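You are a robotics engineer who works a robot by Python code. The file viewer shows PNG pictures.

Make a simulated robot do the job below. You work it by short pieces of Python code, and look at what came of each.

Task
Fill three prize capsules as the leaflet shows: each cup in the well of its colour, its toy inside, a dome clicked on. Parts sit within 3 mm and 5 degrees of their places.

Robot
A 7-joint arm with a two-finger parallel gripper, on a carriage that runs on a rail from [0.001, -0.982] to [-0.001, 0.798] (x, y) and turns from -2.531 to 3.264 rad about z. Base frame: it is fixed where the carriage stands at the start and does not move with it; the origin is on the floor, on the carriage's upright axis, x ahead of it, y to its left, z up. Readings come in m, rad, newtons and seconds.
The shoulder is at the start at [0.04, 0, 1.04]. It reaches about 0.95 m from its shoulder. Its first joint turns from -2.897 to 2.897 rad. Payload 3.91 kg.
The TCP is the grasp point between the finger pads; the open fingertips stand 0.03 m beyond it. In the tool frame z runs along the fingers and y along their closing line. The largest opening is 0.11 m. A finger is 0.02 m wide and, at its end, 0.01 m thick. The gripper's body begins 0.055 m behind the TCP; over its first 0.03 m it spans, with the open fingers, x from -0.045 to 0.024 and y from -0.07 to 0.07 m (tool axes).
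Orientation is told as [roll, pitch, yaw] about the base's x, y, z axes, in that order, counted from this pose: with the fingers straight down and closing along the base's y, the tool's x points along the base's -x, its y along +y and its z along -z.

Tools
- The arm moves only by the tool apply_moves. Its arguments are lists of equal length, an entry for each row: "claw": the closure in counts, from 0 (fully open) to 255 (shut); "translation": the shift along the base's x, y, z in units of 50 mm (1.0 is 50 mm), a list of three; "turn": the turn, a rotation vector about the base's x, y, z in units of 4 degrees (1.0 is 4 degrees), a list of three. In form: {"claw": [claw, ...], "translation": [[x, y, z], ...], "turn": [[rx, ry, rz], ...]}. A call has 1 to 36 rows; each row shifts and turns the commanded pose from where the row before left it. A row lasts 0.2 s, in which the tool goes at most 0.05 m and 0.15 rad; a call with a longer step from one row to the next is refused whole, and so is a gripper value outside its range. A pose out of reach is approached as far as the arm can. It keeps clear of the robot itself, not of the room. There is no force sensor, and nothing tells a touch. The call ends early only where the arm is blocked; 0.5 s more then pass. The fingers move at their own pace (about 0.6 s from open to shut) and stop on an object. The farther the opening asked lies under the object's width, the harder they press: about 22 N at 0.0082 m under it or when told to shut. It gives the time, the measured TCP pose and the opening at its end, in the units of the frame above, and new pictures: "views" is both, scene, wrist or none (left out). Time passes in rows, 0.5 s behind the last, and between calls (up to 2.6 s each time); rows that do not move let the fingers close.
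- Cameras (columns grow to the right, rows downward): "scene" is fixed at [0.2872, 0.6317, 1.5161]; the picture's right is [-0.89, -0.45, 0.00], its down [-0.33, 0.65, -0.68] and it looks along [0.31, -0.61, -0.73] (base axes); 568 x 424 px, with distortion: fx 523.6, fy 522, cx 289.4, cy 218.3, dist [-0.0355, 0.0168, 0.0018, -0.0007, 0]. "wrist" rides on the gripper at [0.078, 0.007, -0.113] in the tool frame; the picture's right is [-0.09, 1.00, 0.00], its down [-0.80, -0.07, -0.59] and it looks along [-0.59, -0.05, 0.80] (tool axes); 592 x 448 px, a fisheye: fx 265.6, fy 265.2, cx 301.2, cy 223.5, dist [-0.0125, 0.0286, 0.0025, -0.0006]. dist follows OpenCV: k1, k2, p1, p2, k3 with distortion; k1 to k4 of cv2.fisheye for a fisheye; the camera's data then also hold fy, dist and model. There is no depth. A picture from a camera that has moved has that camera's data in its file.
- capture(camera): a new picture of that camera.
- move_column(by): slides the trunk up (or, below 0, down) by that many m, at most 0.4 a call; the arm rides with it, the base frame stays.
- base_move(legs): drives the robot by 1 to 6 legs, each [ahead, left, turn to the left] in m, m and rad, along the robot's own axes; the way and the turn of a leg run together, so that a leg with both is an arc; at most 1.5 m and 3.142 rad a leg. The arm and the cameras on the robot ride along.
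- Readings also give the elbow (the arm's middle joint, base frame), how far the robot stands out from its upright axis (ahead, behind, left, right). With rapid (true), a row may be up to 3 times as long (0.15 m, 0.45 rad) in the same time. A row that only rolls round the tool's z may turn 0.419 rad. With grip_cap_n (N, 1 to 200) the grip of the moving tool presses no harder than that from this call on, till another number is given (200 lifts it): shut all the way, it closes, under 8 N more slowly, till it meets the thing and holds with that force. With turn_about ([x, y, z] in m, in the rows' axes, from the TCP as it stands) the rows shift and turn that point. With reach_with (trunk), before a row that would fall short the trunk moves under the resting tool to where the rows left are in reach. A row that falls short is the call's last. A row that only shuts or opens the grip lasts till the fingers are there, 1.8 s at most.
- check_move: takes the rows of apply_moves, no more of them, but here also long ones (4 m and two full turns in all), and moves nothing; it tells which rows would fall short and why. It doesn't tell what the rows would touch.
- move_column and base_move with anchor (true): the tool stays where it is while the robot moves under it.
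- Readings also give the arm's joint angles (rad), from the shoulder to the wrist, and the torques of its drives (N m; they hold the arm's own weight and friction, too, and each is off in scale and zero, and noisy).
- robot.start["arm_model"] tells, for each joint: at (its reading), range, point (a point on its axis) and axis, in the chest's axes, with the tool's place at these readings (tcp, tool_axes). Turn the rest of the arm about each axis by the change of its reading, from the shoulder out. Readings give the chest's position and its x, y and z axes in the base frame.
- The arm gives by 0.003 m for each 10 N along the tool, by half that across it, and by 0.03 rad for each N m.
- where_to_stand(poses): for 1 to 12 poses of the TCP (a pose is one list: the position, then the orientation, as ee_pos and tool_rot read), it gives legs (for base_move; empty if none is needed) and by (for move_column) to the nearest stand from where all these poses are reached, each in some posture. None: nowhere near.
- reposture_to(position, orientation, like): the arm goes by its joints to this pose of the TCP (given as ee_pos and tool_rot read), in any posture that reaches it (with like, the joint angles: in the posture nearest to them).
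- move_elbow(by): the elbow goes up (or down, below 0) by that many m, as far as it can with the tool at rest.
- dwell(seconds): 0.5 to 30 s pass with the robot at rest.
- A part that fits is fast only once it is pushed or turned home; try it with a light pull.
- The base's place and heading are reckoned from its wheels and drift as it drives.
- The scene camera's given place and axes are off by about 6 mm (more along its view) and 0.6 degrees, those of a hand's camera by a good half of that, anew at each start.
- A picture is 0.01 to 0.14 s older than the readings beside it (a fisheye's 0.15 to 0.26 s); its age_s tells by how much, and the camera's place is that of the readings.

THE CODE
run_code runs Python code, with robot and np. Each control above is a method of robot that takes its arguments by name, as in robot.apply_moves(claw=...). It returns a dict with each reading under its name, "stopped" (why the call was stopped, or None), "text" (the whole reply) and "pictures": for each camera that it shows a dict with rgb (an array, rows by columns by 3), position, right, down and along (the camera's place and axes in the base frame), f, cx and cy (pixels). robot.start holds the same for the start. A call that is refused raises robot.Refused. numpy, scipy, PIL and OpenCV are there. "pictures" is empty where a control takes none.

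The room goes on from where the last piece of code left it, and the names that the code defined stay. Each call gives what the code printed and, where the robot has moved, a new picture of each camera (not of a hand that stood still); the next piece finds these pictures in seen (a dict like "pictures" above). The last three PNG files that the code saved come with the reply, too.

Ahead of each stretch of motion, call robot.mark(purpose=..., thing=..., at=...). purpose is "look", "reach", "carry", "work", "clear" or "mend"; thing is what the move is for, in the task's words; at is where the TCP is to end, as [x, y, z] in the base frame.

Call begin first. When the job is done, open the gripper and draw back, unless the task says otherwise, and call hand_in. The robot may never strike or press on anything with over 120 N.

Request:
begin()

```text
The code runs in /workdir/runs/start0.
time: 0.0
ee_pos: [0.3964, -0.2334, 1.0951]
tool_rot: [0.0, -0.001, 0.0]
gripper_width: 0.11
joint angles: [0.246, 0.124, -0.363, 1.874, 0.047, 1.152, -0.625]
joint torques: [0.24, -11.37, -0.59, -7.29, 0.05, 0.03, -0.04]
elbow: [0.1141, -0.0334, 1.4103]
trunk travel left (down, up): [-0.485, 0.105]
robot x, y, heading: [0.0026, -0.0004, -0.002]
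stands out: [0.452, 0.209, 1.009, 1.192]
chest position: [0.0001, -0.0004, 1.0397]
chest axes: [[1.0, 0.0, 0.0], [0.0, 1.0, 0.0], [0.0, 0.0, 1.0]]
at 0 s; pictures: scene, wrist
```

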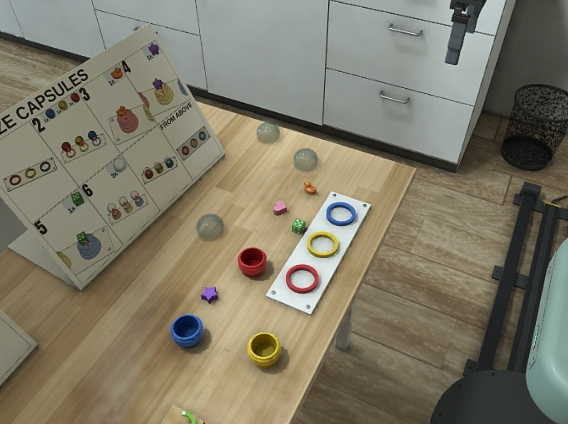

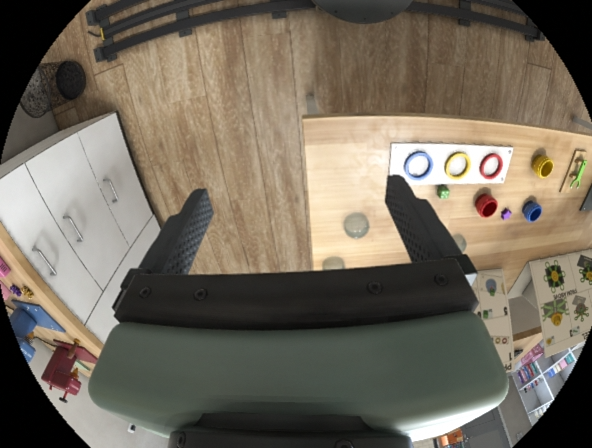

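```python
import cv2, PIL.Image as I
print(robot.start.keys())
for k,v in robot.start.items():
    if k!='pictures': print(k,v)
for c,p in robot.start['pictures'].items():
    print(c,{k:v for k,v in p.items() if k!='rgb'})
S0=robot.start['pictures']['scene']; W0=robot.start['pictures']['wrist']
def crop(img,x0,y0,x1,y1,s,name):
    im=I.fromarray(img).crop((x0,y0,x1,y1)).resize((int((x1-x0)*s),int((y1-y0)*s)),I.LANCZOS); im.save(name)
crop(S0['rgb'],0,10,240,300,4.5,'a.png')
crop(S0['rgb'],150,100,400,400,4,'b.png')
crop(W0['rgb'],300,100,592,400,4,'c.png')
```

```text
dict_keys(['stopped', 'text', 'time', 'ee_pos', 'tool_rot', 'gripper_width', 'joint angles', 'joint torques', 'elbow', 'trunk travel left (down, up)', 'robot x, y, heading', 'stands out', 'chest position', 'chest axes', 'pictures', 'arm_model'])
stopped None
text time: 0.0
ee_pos: [0.3964, -0.2334, 1.0951]
tool_rot: [0.0, -0.001, 0.0]
gripper_width: 0.11
joint angles: [0.246, 0.124, -0.363, 1.874, 0.047, 1.152, -0.625]
joint torques: [0.24, -11.37, -0.59, -7.29, 0.05, 0.03, -0.04]
elbow: [0.1141, -0.0334, 1.4103]
trunk travel left (down, up): [-0.485, 0.105]
robot x, y, heading: [0.0026, -0.0004, -0.002]
stands out: [0.452, 0.209, 1.009, 1.192]
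chest position: [0.0001, -0.0004, 1.0397]
chest axes: [[1.0, 0.0, 0.0], [0.0, 1.0, 0.0], [0.0, 0.0, 1.0]]
time 0.0
ee_pos [0.3964, -0.2334, 1.0951]
tool_rot [0.0, -0.001, 0.0]
gripper_width 0.11
joint angles [0.246, 0.124, -0.363, 1.874, 0.047, 1.152, -0.625]
joint torques [0.24, -11.37, -0.59, -7.29, 0.05, 0.03, -0.04]
elbow [0.1141, -0.0334, 1.4103]
trunk travel left (down, up) [-0.485, 0.105]
robot x, y, heading [0.0026, -0.0004, -0.002]
stands out [0.452, 0.209, 1.009, 1.192]
chest position [0.0001, -0.0004, 1.0397]
chest axes [[1.0, 0.0, 0.0], [0.0, 1.0, 0.0], [0.0, 0.0, 1.0]]
arm_model {'at': [0.24557, 0.12322, -0.3625, 1.87448, 0.04782, 1.15227, -0.62483], 'range': [[-2.86234, 2.86234], [-1.46608, 2.05949], [-2.56563, 2.56563], [0.03491, 2.56563], [-2.86234, 2.86234], [-2.00713, 2.00713], [-3.00197, 3.00197]], 'point': [[0.04, 0.0, -0.16], [0.04, 0.0, 0.0], [0.0536, -0.0034, 0.1131], [0.1161, -0.0329, 0.3728], [0.215, -0.102, 0.3604], [0.3963, -0.2329, 0.261], [0.3963, -0.2329, 0.191]], 'axis': [[0.0, 0.0, -1.0], [0.2431, 0.97, 0.0], [0.1193, -0.0299, 0.9924], [0.5687, 0.8214, -0.0436], [0.741, -0.5346, -0.4064], [0.5851, 0.811, 0.0001], [0.0, 0.0001, -1.0]], 'slides': [False, False, False, False, False, False, False], 'tcp': [0.3963, -0.2328, 0.056], 'tool_axes': [[-1.0, 0.0001, 0.0], [0.0001, 1.0, 0.0001], [0.0, 0.0001, -1.0]]}
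scene {'position': array([0.2872, 0.6317, 1.5161]), 'right': array([-0.8936, -0.4488,  0.    ]), 'down': array([-0.3289,  0.6548, -0.6805]), 'along': array([ 0.3054, -0.6081, -0.7327]), 'f': 523.6, 'cx': 289.4, 'cy': 218.3, 'fy': 522.0, 'dist': array([-0.0355,  0.0168,  0.0018, -0.0007,  0.    ]), 'model': 'radial', 'age_s': 0.062}
wrist {'position': array([ 0.3177, -0.2273,  1.2088]), 'right': array([ 0.088 ,  0.9961, -0.001 ]), 'down': array([ 0.8013, -0.0702,  0.5942]), 'along': array([ 0.5919, -0.0531, -0.8043]), 'f': 265.6, 'cx': 301.2, 'cy': 223.5, 'fy': 265.2, 'dist': array([-0.0125,  0.0286,  0.0025, -0.0006]), 'model': 'fisheye', 'age_s': 0.183}
at 0 s; pictures: a.png, b.png, c.png
```

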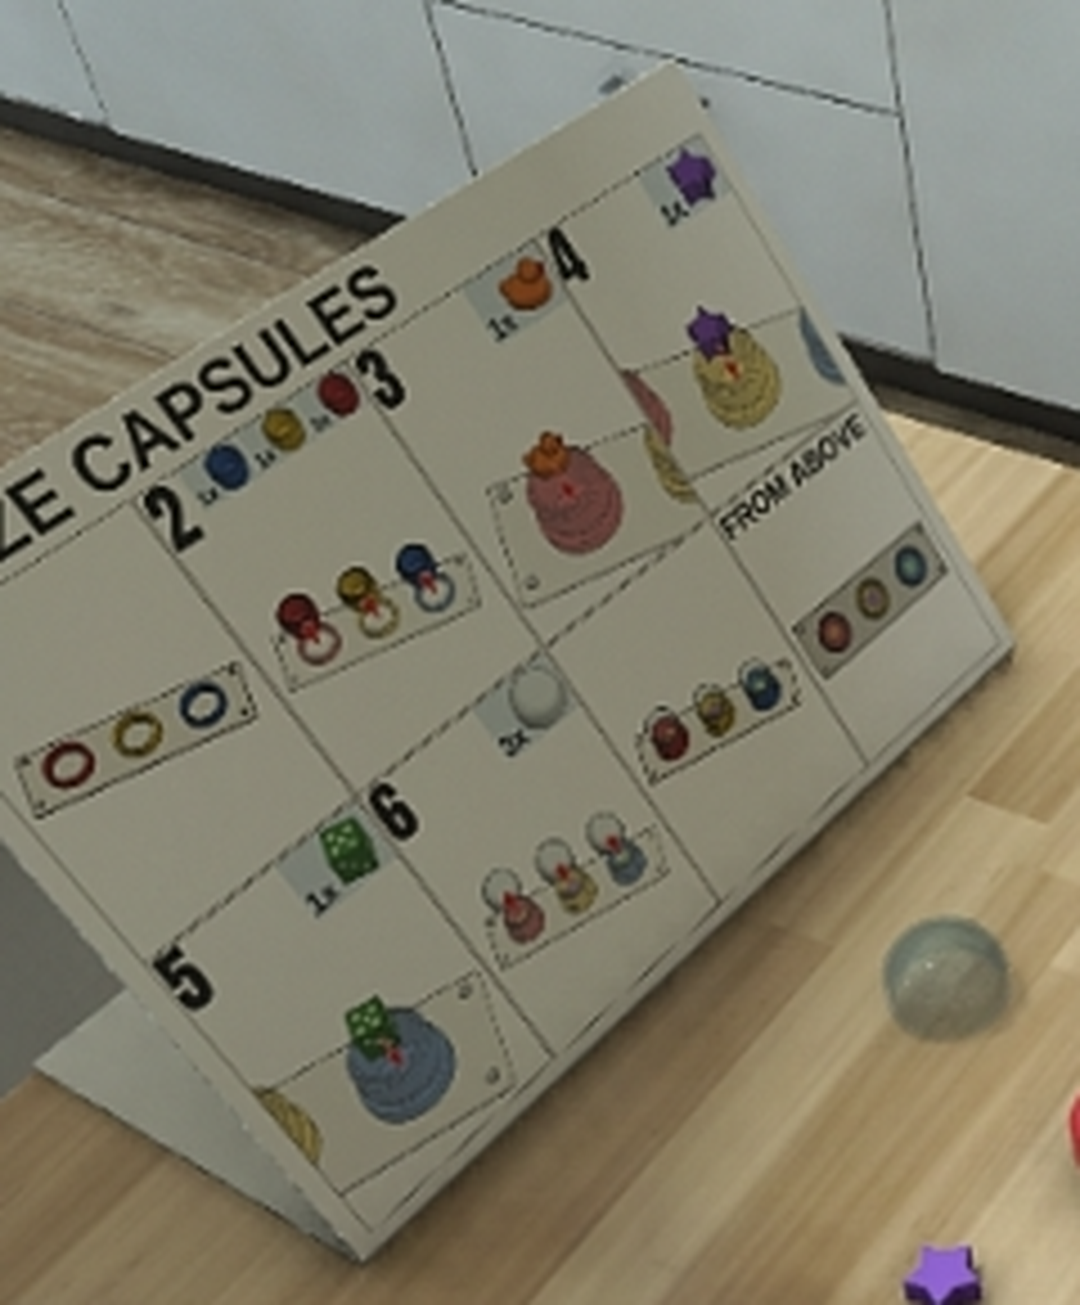

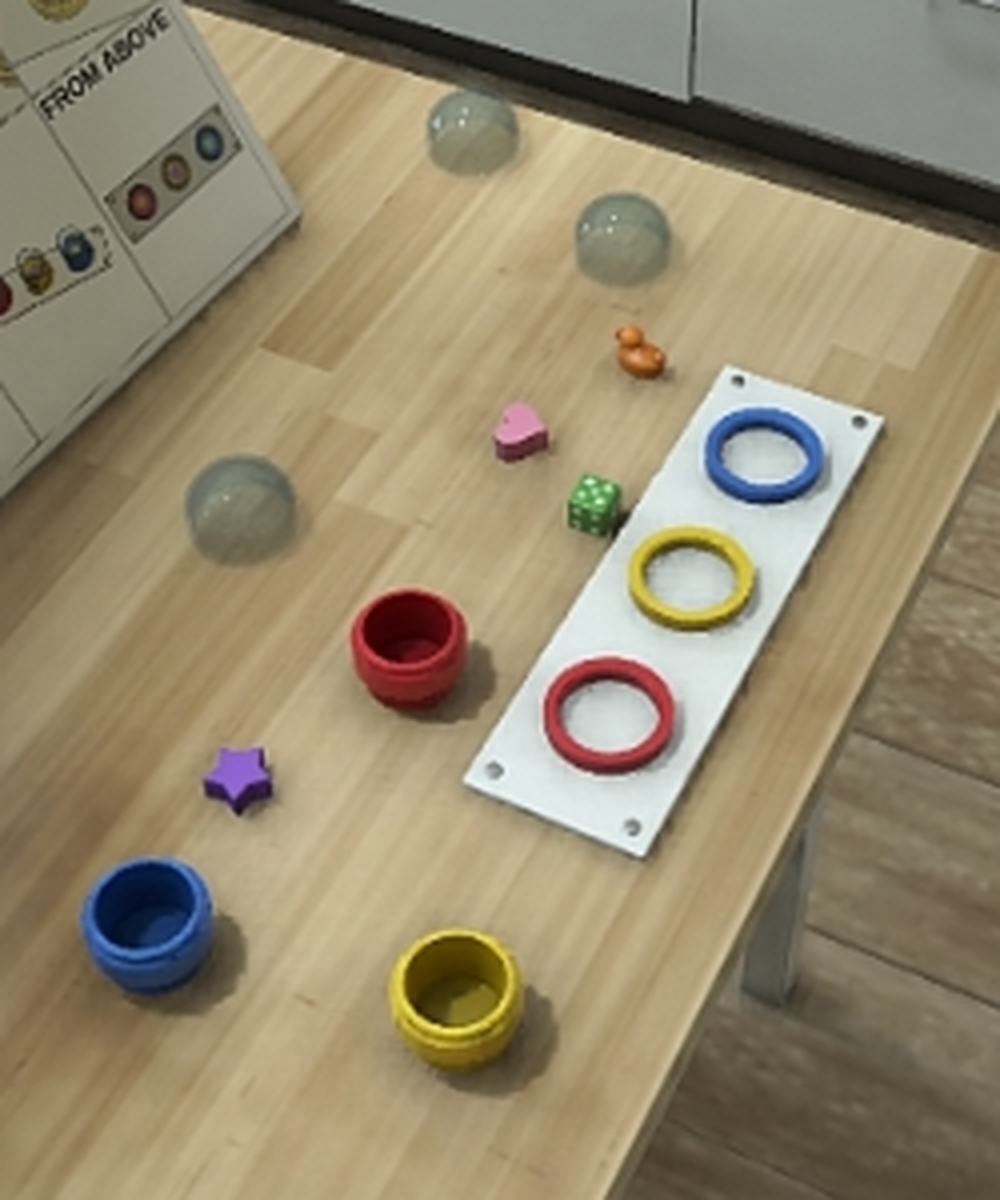

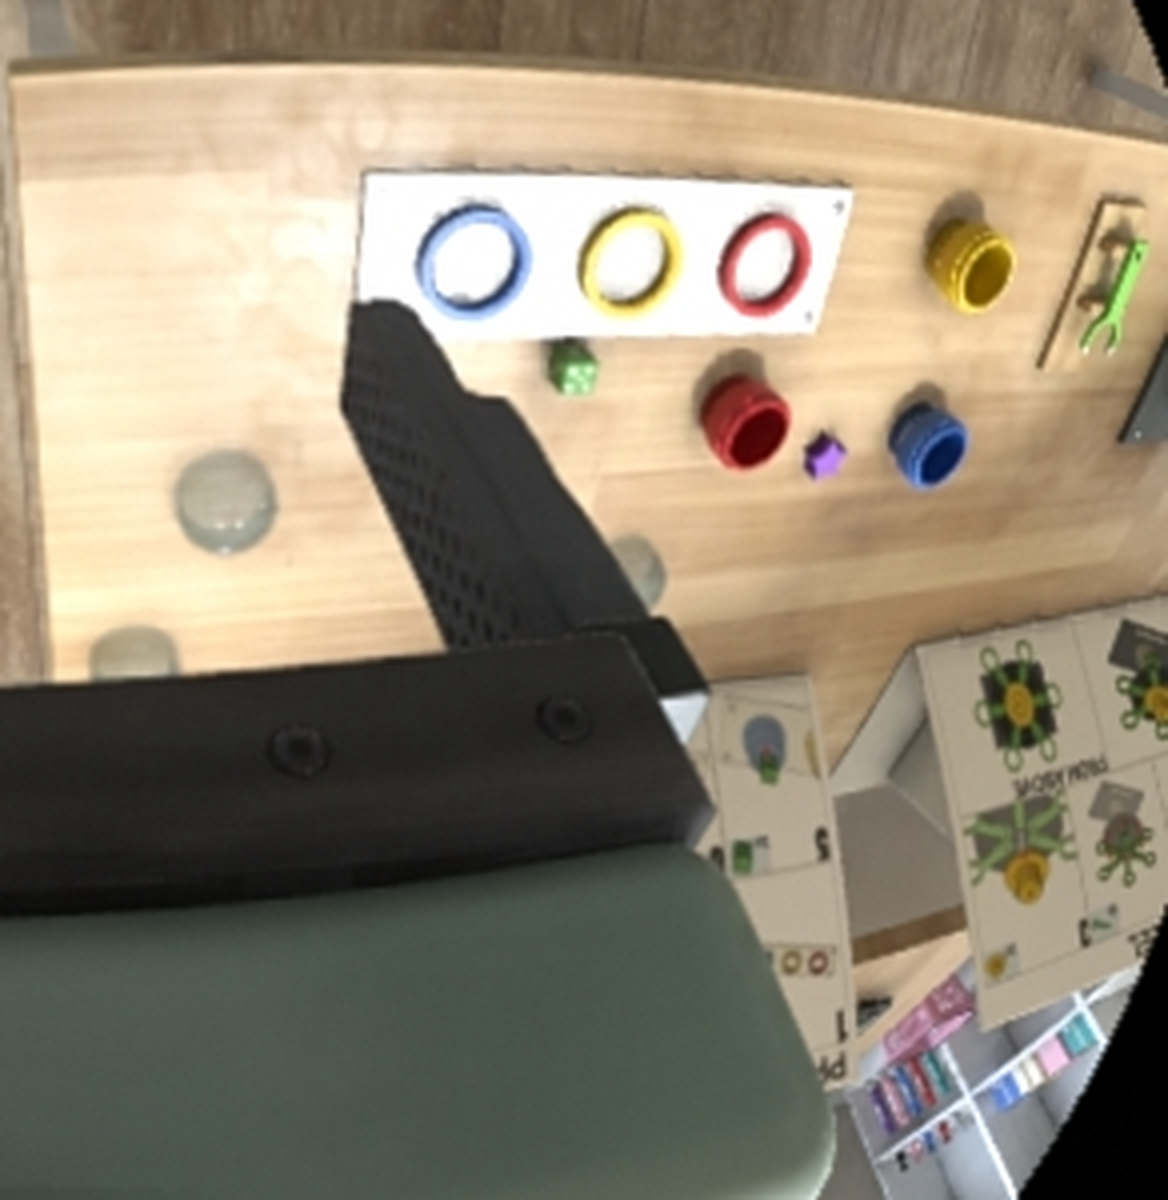

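```python
from scipy.spatial.transform import Rotation as Rot
from scipy.optimize import least_squares
def avgcap(cam,n=8):
    ps=[robot.capture(camera=cam)['pictures'][cam] for _ in range(n)]
    p=dict(ps[-1]); p['rgb']=np.clip(np.mean([q['rgb'].astype(float) for q in ps],0),0,255).round().astype(np.uint8); return p
def camR(p):
    R=np.array([p['right'],p['down'],p['along']],float)
    u,_,vt=np.linalg.svd(R); return u@vt
def ray(p,uv):
    uv=np.array(uv,float).reshape(-1,1,2)
    K=np.array([[p['f'],0,p['cx']],[0,p['fy'],p['cy']],[0,0,1]])
    if p['model']=='fisheye': n=cv2.fisheye.undistortPoints(uv,K,np.array(p['dist'],float))
    else: n=cv2.undistortPoints(uv,K,np.array(p['dist'],float))
    n=n.reshape(-1,2); d=np.c_[n,np.ones(len(n))]@camR(p)
    return d/np.linalg.norm(d,axis=1)[:,None]
def proj(p,X):
    X=np.array(X,float).reshape(-1,3); c=(X-p['position'])@camR(p).T
    k=p['dist']
    if p['model']=='fisheye':
        r=np.hypot(c[:,0],c[:,1])+1e-12; th=np.arctan2(r,c[:,2]); td=th*(1+k[0]*th**2+k[1]*th**4+k[2]*th**6+k[3]*th**8)
        x=c[:,0]/r*td; y=c[:,1]/r*td
    else:
        a=c[:,0]/c[:,2]; b=c[:,1]/c[:,2]; r2=a*a+b*b; f=1+k[0]*r2+k[1]*r2*r2+k[4]*r2**3
        x=a*f+2*k[2]*a*b+k[3]*(r2+2*a*a); y=b*f+k[2]*(r2+2*b*b)+2*k[3]*a*b
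    return np.c_[p['f']*x+p['cx'],p['fy']*y+p['cy']]
def onz(p,uv,z):
    d=ray(p,uv); t=(z-p['position'][2])/d[:,2]; return p['position']+d*t[:,None]
def tri(obs):
    A=np.zeros((3,3)); b=np.zeros(3)
    for p,uv in obs:
        d=ray(p,uv)[0]; M=np.eye(3)-np.outer(d,d); A+=M; b+=M@p['position']
    X=np.linalg.solve(A,b)
    return X,[np.round(proj(p,X)[0]-uv,2) for p,uv in obs]
np.set_printoptions(precision=4,suppress=True,linewidth=150)
S0=avgcap('scene',10); W0=avgcap('wrist',10)
def sb(x,y): return np.array([150+x/4-0.5,100+y/4-0.5])
def wb(x,y): return np.array([300+x/4-0.5,100+y/4-0.5])
pts={'blue ring':((764,453),(474,261)),'yellow ring':((691,576),(631,262)),'red ring':((609,712),(765,264)),
'c1':((884,417),(364,171)),'c2':((643,856),(853,188)),'c3':((465,781),(817,333)),
'ycup':((456,984),(986,277)),'rcup':((408,632),(759,437)),'bcup':((147,908),(941,459)),'star':((238,772),(827,459)),'die':((594,492),(577,376)),'dome':((622,238),(225,500)),'corner':((1062,270),(10,72))}
for k,(a,b) in pts.items(): print(k,*tri([(S0,sb(*a)),(W0,wb(*b))]))
crop(S0['rgb'],60,60,230,240,6,'a.png')
crop(S0['rgb'],250,110,380,250,8,'b.png')
crop(S0['rgb'],160,230,330,380,7,'c.png')
```

```text
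blue ring [ 0.5116 -0.031   0.7873] [array([-0.68, -0.54]), array([ 0.06, -0.9 ])]
yellow ring [0.512  0.0551 0.7873] [array([-1.08, -0.85]), array([ 0.1 , -1.29])]
red ring [0.5125 0.1407 0.787 ] [array([-1.28, -1.  ]), array([ 0.13, -1.36])]
c1 [ 0.4699 -0.0859  0.7808] [array([-0.57, -0.4 ]), array([ 0.03, -0.78])]
c2 [0.4705 0.1961 0.7805] [array([-1.59, -1.1 ]), array([ 0.15, -1.5 ])]
c3 [0.5541 0.1966 0.7825] [array([-1.99, -1.72]), array([ 0.21, -1.99])]
ycup [0.5049 0.2944 0.8076] [array([-2.67, -2.08]), array([ 0.3 , -2.28])]
rcup [0.6041 0.1535 0.8072] [array([-1.7 , -1.71]), array([ 0.21, -1.92])]
bcup [0.6286 0.3184 0.8069] [array([-2.44, -2.46]), array([ 0.28, -2.19])]
star [0.6399 0.2374 0.7857] [array([-1.53, -1.57]), array([ 0.18, -1.53])]
die [0.5717 0.0331 0.7933] [array([-0.88, -0.83]), array([ 0.1 , -1.14])]
dome [ 0.6409 -0.1457  0.7847] [array([-0.24, -0.29]), array([ 0.04, -0.39])]
corner [ 0.4226 -0.2356  0.7764] [array([0.47, 0.26]), array([0.03, 0.67])]
at 0 s; pictures: a.png, b.png, c.png
```

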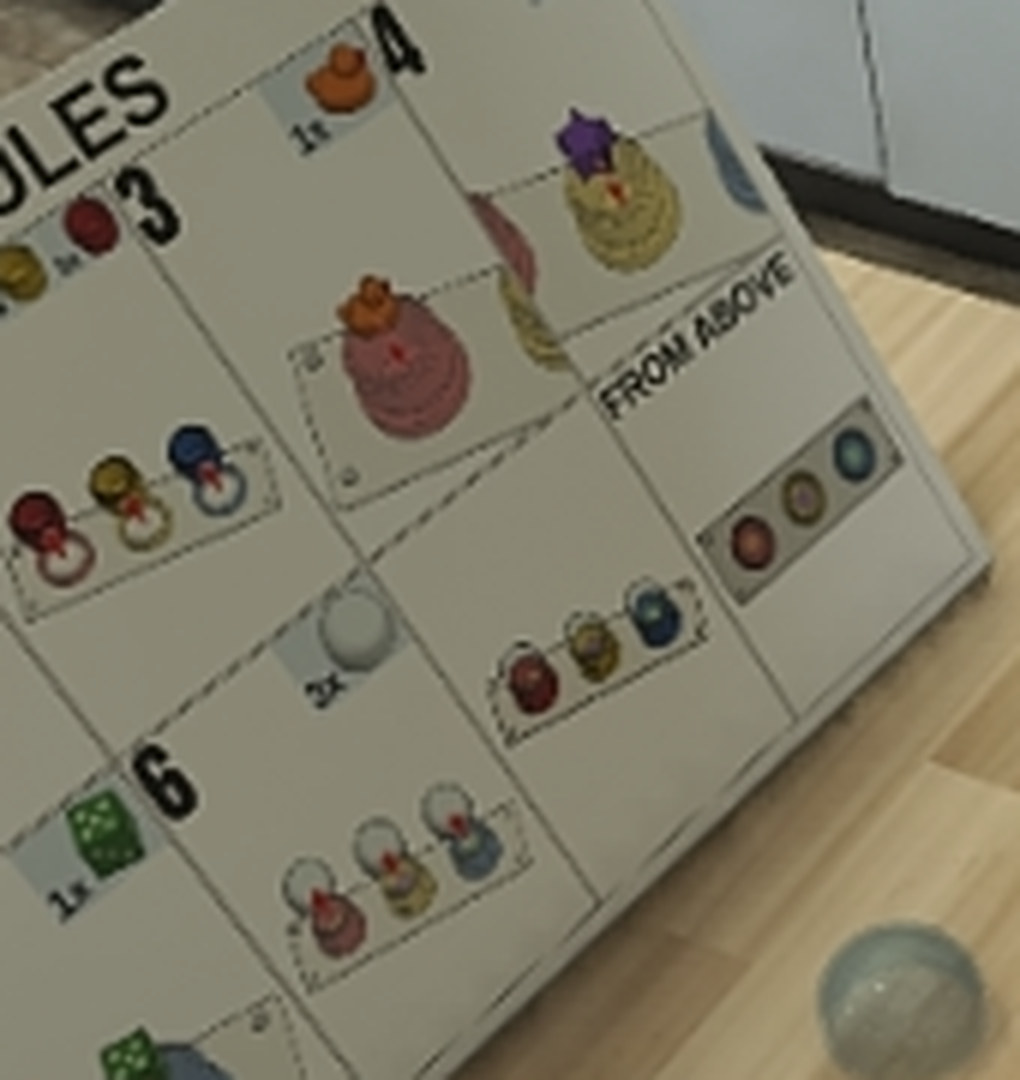

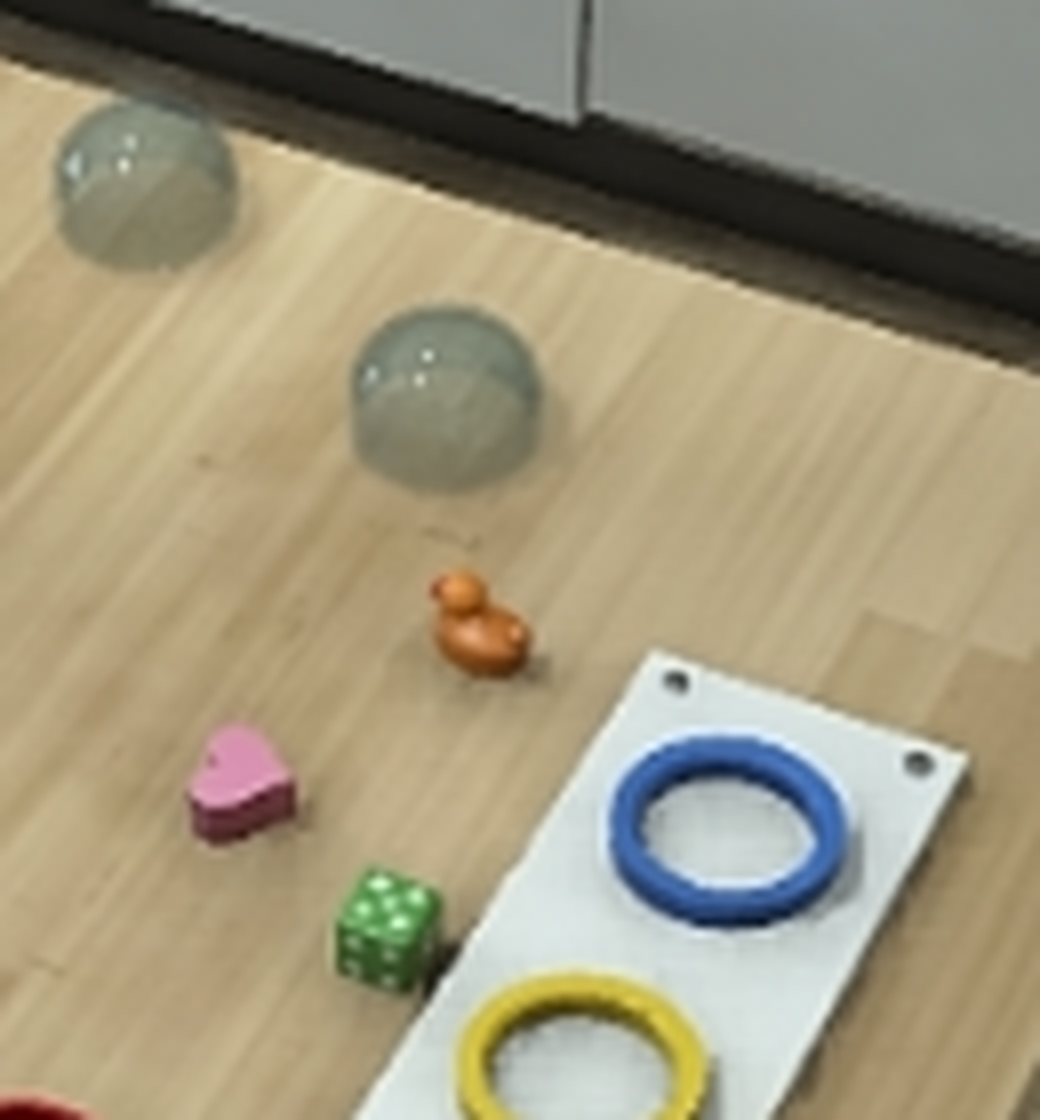

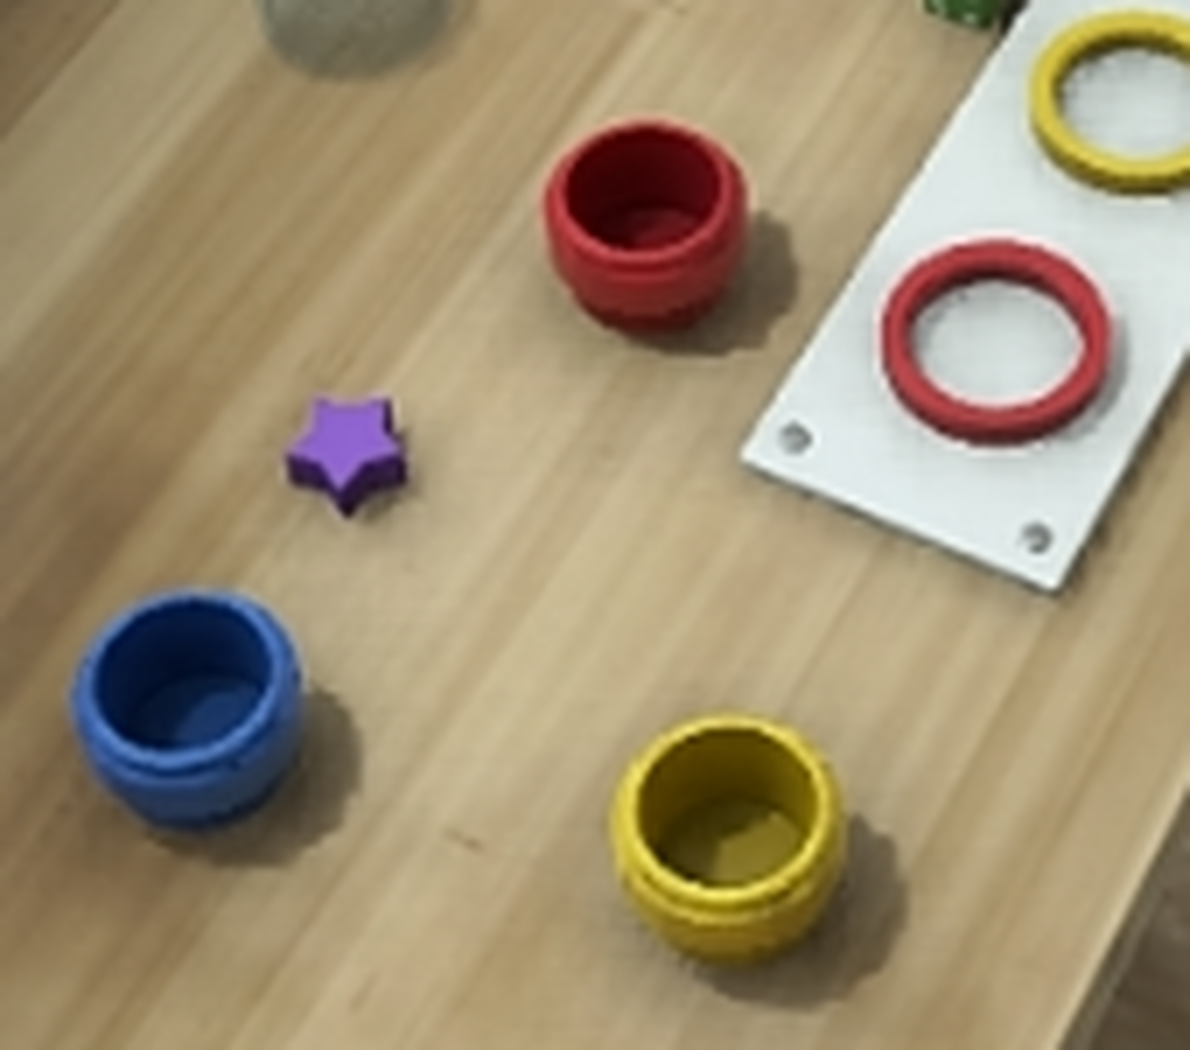

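```python
ZT=0.776
def s2(x,y): return np.array([250+x/8-0.5,110+y/8-0.5])
for k,uv,z in [('domeA',s2(147,186),ZT+0.012),('domeB',s2(446,400),ZT+0.012),('domeC',sb(241,510),ZT+0.012),('duck',s2(482,640),ZT+0.008),('heart',s2(240,772),ZT+0.011),('leaf r',sb(300,217),ZT),('leaf l',(80.5,290),ZT)]:
    print(k,onz(S0,uv,z))
p0=np.array(robot.start['ee_pos'])
for tgt in [(0.604,0.153,0.815),(0.629,0.318,0.815),(0.505,0.294,0.815),(0.512,-0.031,0.815),(0.735,-0.18,0.808),(0.735,-0.18,0.88),(0.70,0.10,0.808)]:
    r=robot.check_move(claw=[0],translation=[list((np.array(tgt)-p0)/0.05)],turn=[[0,0,0]])
    print(tgt,r['text'])
```

```text
domeA [[ 0.7517 -0.1857  0.788 ]]
domeB [[ 0.6373 -0.1403  0.788 ]]
domeC [[0.7138 0.1141 0.788 ]]
duck [[ 0.5914 -0.0652  0.784 ]]
heart [[0.623 0.006 0.787]]
leaf r [[ 0.8089 -0.0914  0.776 ]]
leaf l [[0.8409 0.3289 0.776 ]]
(0.604, 0.153, 0.815) every row is in reach
(0.629, 0.318, 0.815) every row is in reach
(0.505, 0.294, 0.815) every row is in reach
(0.512, -0.031, 0.815) every row is in reach
(0.735, -0.18, 0.808) every row is in reach
(0.735, -0.18, 0.88) every row is in reach
(0.7, 0.1, 0.808) every row is in reach
at 0 s; pictures: scene, wrist
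```

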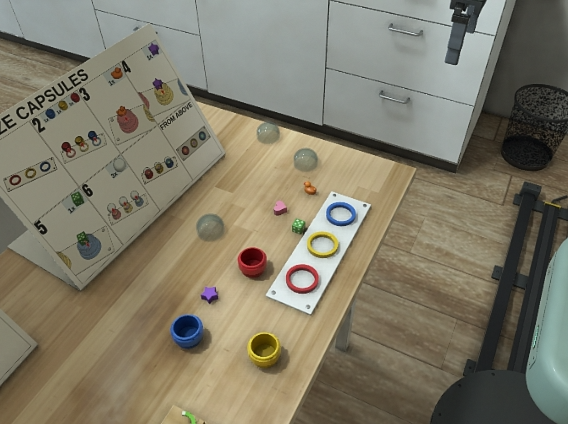

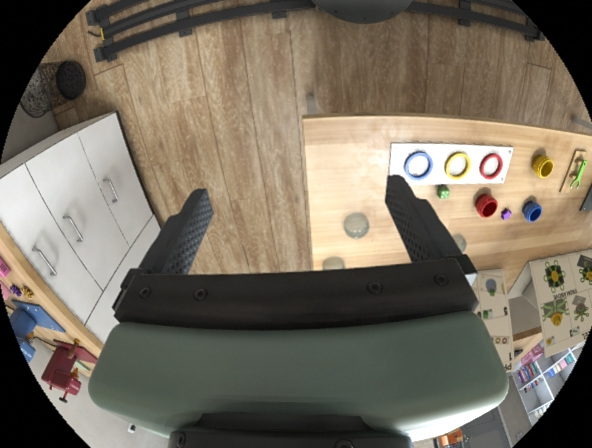

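```python
CMD={'p':np.array([0.3963,-0.2332,1.0955]),'r':np.zeros(3),'w':0.11}
def cl(w): return float(np.clip(round(255*(1-w/0.11)),0,255))
def plan(wps,sm=0.3,tail=0):
    # wps: dicts p, r (rotvec, deg, base axes), w (opening), v (m/s), t (least time)
    T=[0];Q=[np.r_[CMD['p'],CMD['r'],CMD['w']]]
    for w in wps:
        q=Q[-1].copy()
        if 'p' in w: q[:3]=w['p']
        if 'd' in w: q[:3]+=w['d']
        if 'yaw' in w: q[3:6]=[0,0,w['yaw']]
        if 'r' in w: q[3:6]=w['r']
        if 'w' in w: q[6]=w['w']
        dt=max(np.linalg.norm(q[:3]-Q[-1][:3])/w.get('v',0.2),np.linalg.norm(q[3:6]-Q[-1][3:6])/38,w.get('t',0.02))
        T.append(T[-1]+dt);Q.append(q)
    Q=np.array(Q); tot=T[-1]+sm; n=int(np.ceil(tot/0.2-1e-9))
    ts=np.arange(1,n+1)*tot/n
    out=[]
    for t in ts:
        tt=np.linspace(t-sm,t,15)
        out.append([np.interp(tt,T,Q[:,j]).mean() for j in range(7)])
    out[-1]=Q[-1]; out+= [Q[-1]]*tail
    return np.array([Q[0]]+list(out))
def rows(P):
    tr=np.diff(P[:,:3],axis=0)/0.05
    Rs=Rot.from_rotvec(np.radians(P[:,3:6]))
    tu=np.degrees((Rs[1:]*Rs[:-1].inv()).as_rotvec())/4
    return dict(claw=[int(cl(w)) for w in P[1:,6]],translation=tr.tolist(),turn=tu.tolist())
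LOG=[]
def go(wps,sm=0.3,tail=0,**kw):
    global last
    P=plan(wps,sm,tail)
    r=robot.apply_moves(**rows(P),**kw)
    CMD['p']=P[-1,:3].copy();CMD['r']=P[-1,3:6].copy();CMD['w']=P[-1,6]
    last=r; LOG.append(r)
    print('n',len(P)-1,'stopped',r['stopped'],'cmd',CMD['p'],CMD['r'],'ee',r['ee_pos'],'err mm',np.round((np.array(r['ee_pos'])-CMD['p'])*1000,1),'rot',r['tool_rot'],'w',r['gripper_width'],'tq',r['joint torques'])
    return r
V={'W0':(W0,robot.start)}
def snap(name,n=6):
    w=avgcap('wrist',n); V[name]=(w,last); V['S'+name]=(avgcap('scene',n),last); return w
robot.mark(purpose='reach',thing='red cup',at=[0.604,0.153,0.812])
go([dict(p=[0.53,0.0,0.965],w=0.095)])
print(last['text'])
W1=snap('W1')
crop(W1['rgb'],130,40,530,300,3,'a.png')
```

```text
n 9 stopped None cmd [0.53  0.    0.965] [0. 0. 0.] ee [0.5293, -0.0001, 0.9652] err mm [-0.7 -0.1  0.2] rot [-0.002, -0.006, -0.004] w 0.0949 tq [0.18, -17.35, -0.49, -6.05, 0.12, -0.03, -0.01]
time: 2.5
ee_pos: [0.5293, -0.0001, 0.9652]
tool_rot: [-0.002, -0.006, -0.004]
gripper_width: 0.0949
joint angles: [-0.119, 0.419, -0.145, 1.852, 0.077, 0.871, -0.059]
joint torques: [0.18, -17.35, -0.49, -6.05, 0.12, -0.03, -0.01]
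elbow: [0.2272, 0.0188, 1.3699]
joints allow a turn about the tool's z of: [3.84, -3.84]
trunk travel left (down, up): [-0.485, 0.105]
robot x, y, heading: [0.0026, -0.0004, -0.002]
stands out: [0.576, 0.209, 1.009, 1.192]
chest position: [0.0002, -0.0004, 1.0397]
chest axes: [[1.0, 0.0, -0.0001], [0.0, 1.0, 0.0], [0.0001, 0.0, 1.0]]
at 2 s; pictures: scene, wrist, a.png
```

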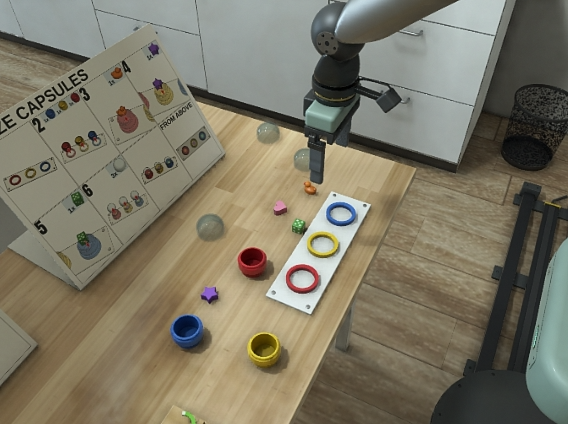

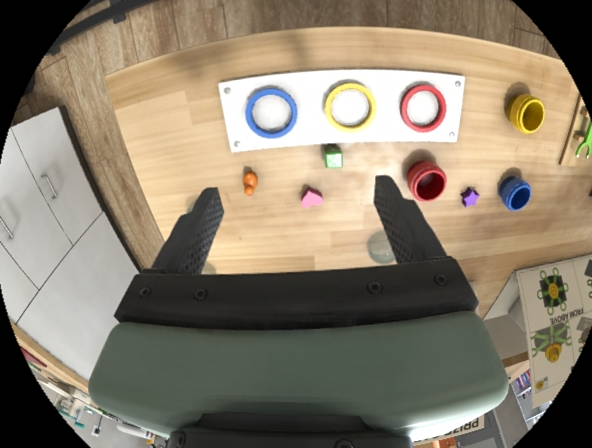

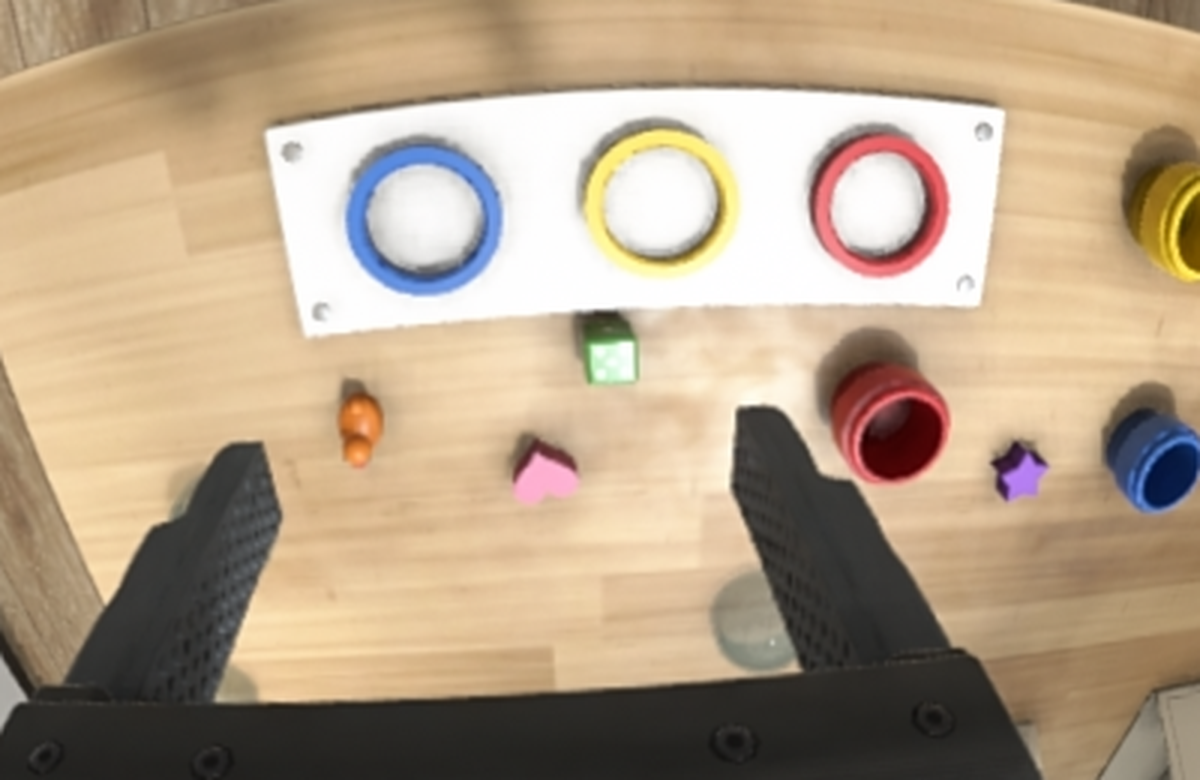

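```python
go([dict(p=[0.595,0.135,0.895]),dict(p=[0.602,0.152,0.868],w=0.08,v=0.12)])
W2=snap('W2')
crop(W2['rgb'],60,0,560,300,2.6,'a.png')
```

```text
n 7 stopped None cmd [0.602 0.152 0.868] [0. 0. 0.] ee [0.6012, 0.1528, 0.8676] err mm [-0.8  0.8 -0.4] rot [0.001, -0.001, -0.004] w 0.08 tq [0.27, -21.46, -0.81, -6.55, 0.16, 0.08, -0.07]
at 5 s; pictures: scene, wrist, a.png
```

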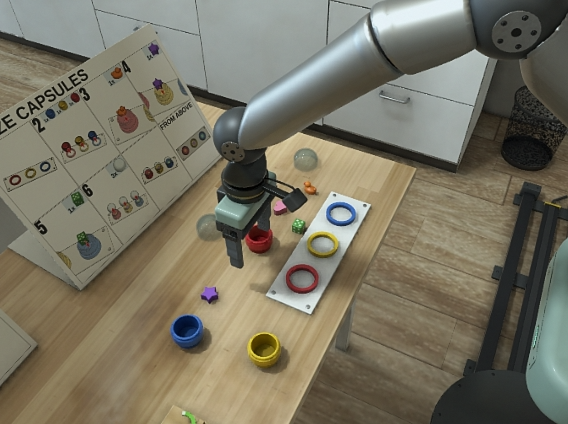

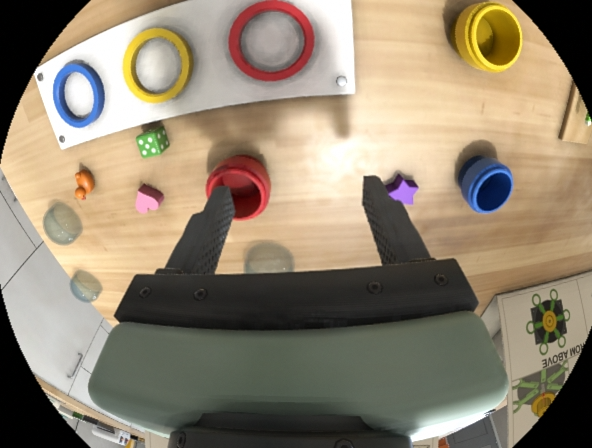

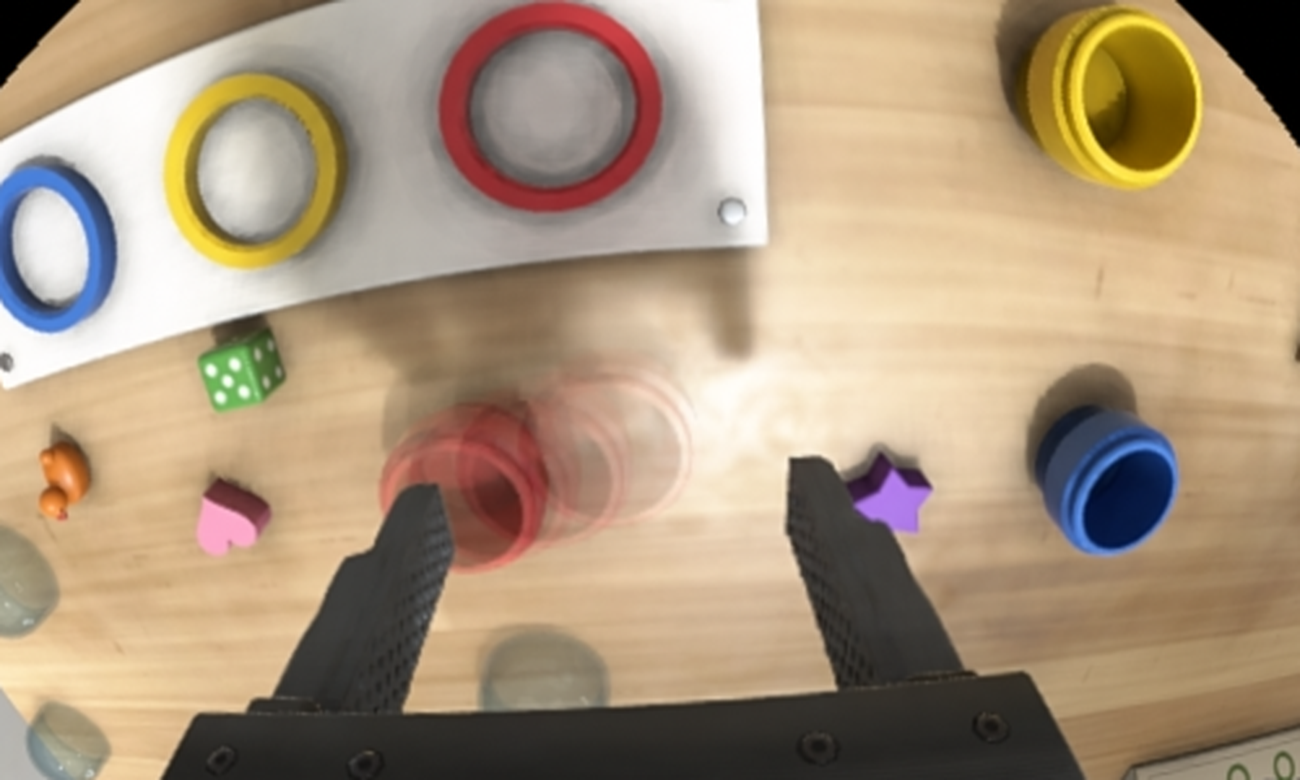

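```python
a=robot.capture(camera='wrist'); print(a['text'])
W2=snap('W2')
b=robot.capture(camera='wrist')
d=np.abs(a['pictures']['wrist']['rgb'].astype(float)-b['pictures']['wrist']['rgb']).mean(2)
print(cv2.blur(d,(5,5)).max(), b['text'])
crop(W2['rgb'],60,0,560,300,2.6,'a.png')
crop(V['SW2'][0]['rgb'],180,170,350,320,6,'b.png')
```

```text
taken
5.786666666666668 taken
at 5 s; pictures: a.png, b.png
```

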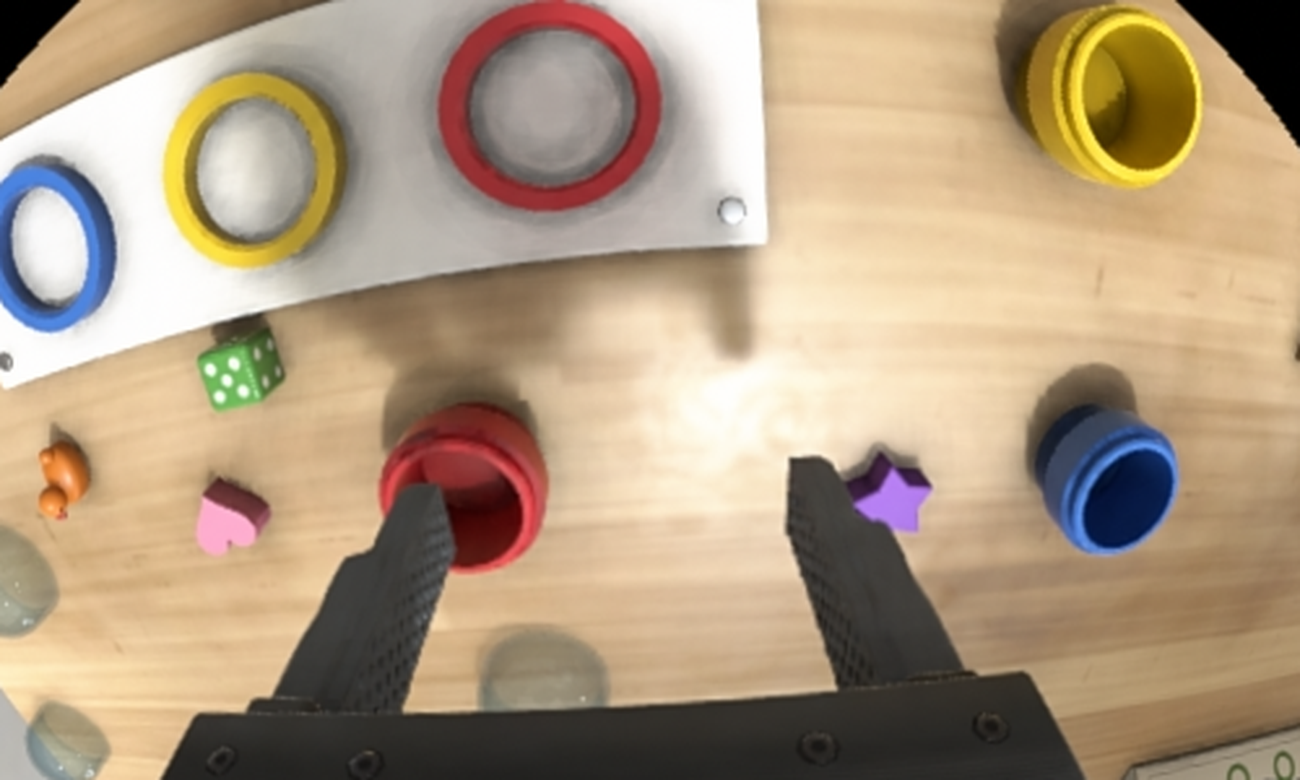

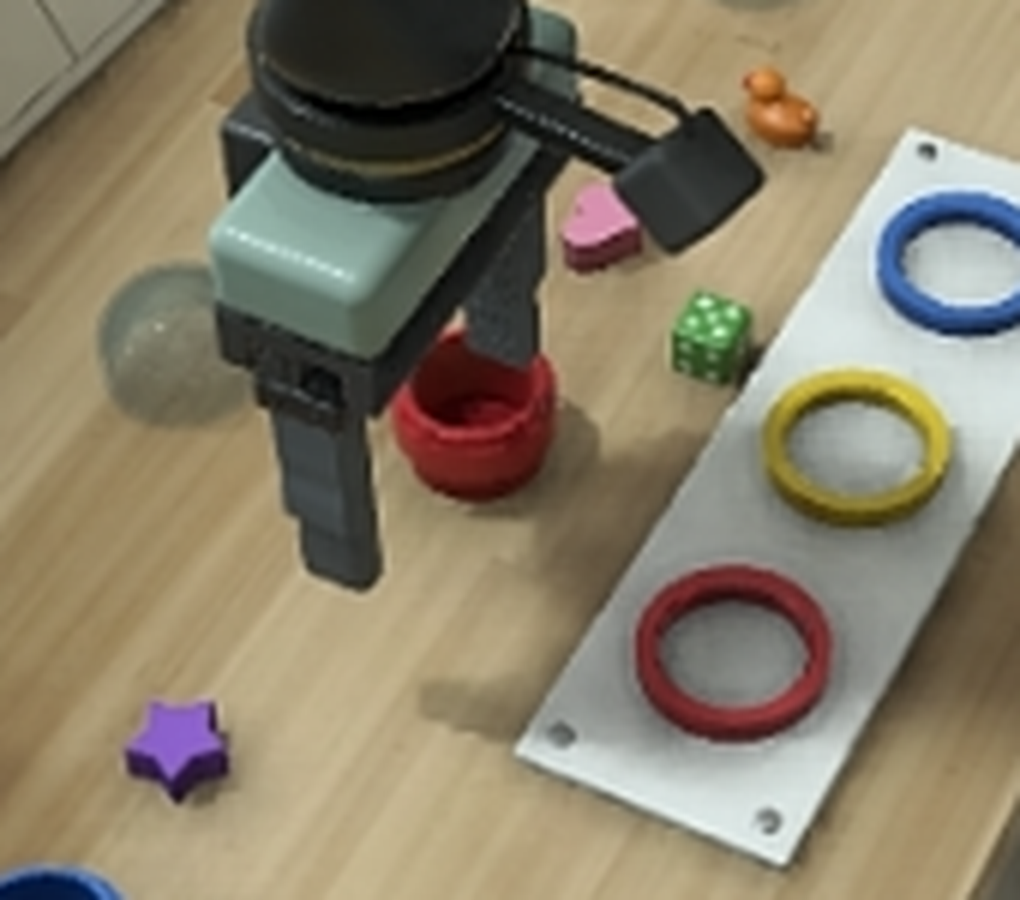

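```python
R0=np.diag([-1.,1,-1])
def toolR(r): return Rot.from_euler('xyz',r['tool_rot']).as_matrix()@R0
for k in ['W0','W1','W2']:
    p,r=V[k]; Rt=toolR(r)
    print(k,Rt.T@(p['position']-np.array(r['ee_pos'])), (camR(p)@Rt).ravel())
def show(p,box,s,name,curves=(),pts=(),gamma=1.0):
    x0,y0,x1,y1=box
    img=p['rgb']
    if gamma!=1: img=(255*(img/255.)**gamma).astype(np.uint8)
    im=np.array(I.fromarray(img).crop(box).resize((int((x1-x0)*s),int((y1-y0)*s)),I.BICUBIC))
    f=lambda uv:((np.array(uv)+0.5-[x0,y0])*s-0.5)
    for c in curves:
        cv2.polylines(im,[np.round(f(proj(p,c))*16).astype(np.int32)],False,(0,255,255),1,cv2.LINE_AA,4)
    for q in pts:
        cv2.circle(im,tuple(int(v) for v in np.round(f(q)*16)),24,(255,0,255),-1,cv2.LINE_AA,4)
    if name: I.fromarray(im).save(name)
    return im
def fingers(r):
    Rt=toolR(r); w=r['gripper_width']/2; cs=[]
    for s in (1,-1):
        cs.append([[0.01,s*w,-0.04],[0.01,s*w,0.03],[-0.01,s*w,0.03],[-0.01,s*w,-0.04]])
        cs.append([[0.01,s*w,0.03],[0.01,s*(w+0.01),0.03],[0.01,s*(w+0.01),0.0]])
    out=[]
    for c in cs:
        c=np.array(c); c=np.vstack([np.linspace(c[i],c[i+1],8) for i in range(len(c)-1)]); out.append(c@Rt.T+r['ee_pos'])
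    return out
show(W2,(160,160,440,290),5,'a.png',fingers(V['W2'][1]),gamma=0.6)
show(V['SW2'][0],(200,190,300,280),10,'b.png',fingers(V['W2'][1]),gamma=0.7)
show(W1,(160,160,440,290),5,'c.png',fingers(V['W1'][1]),gamma=0.6);
```

```text
W0 [ 0.0786  0.0061 -0.1138] [-0.088   0.9961  0.0011 -0.8018 -0.0702 -0.5934 -0.591  -0.0531  0.8049]
W1 [ 0.0772  0.0077 -0.1131] [-0.0873  0.9962 -0.0032 -0.8024 -0.0722 -0.5924 -0.5904 -0.0492  0.8056]
W2 [ 0.0775  0.0068 -0.1128] [-0.0882  0.9961  0.0013 -0.7999 -0.07   -0.596  -0.5936 -0.0536  0.803 ]
at 5 s; pictures: a.png, b.png, c.png
```

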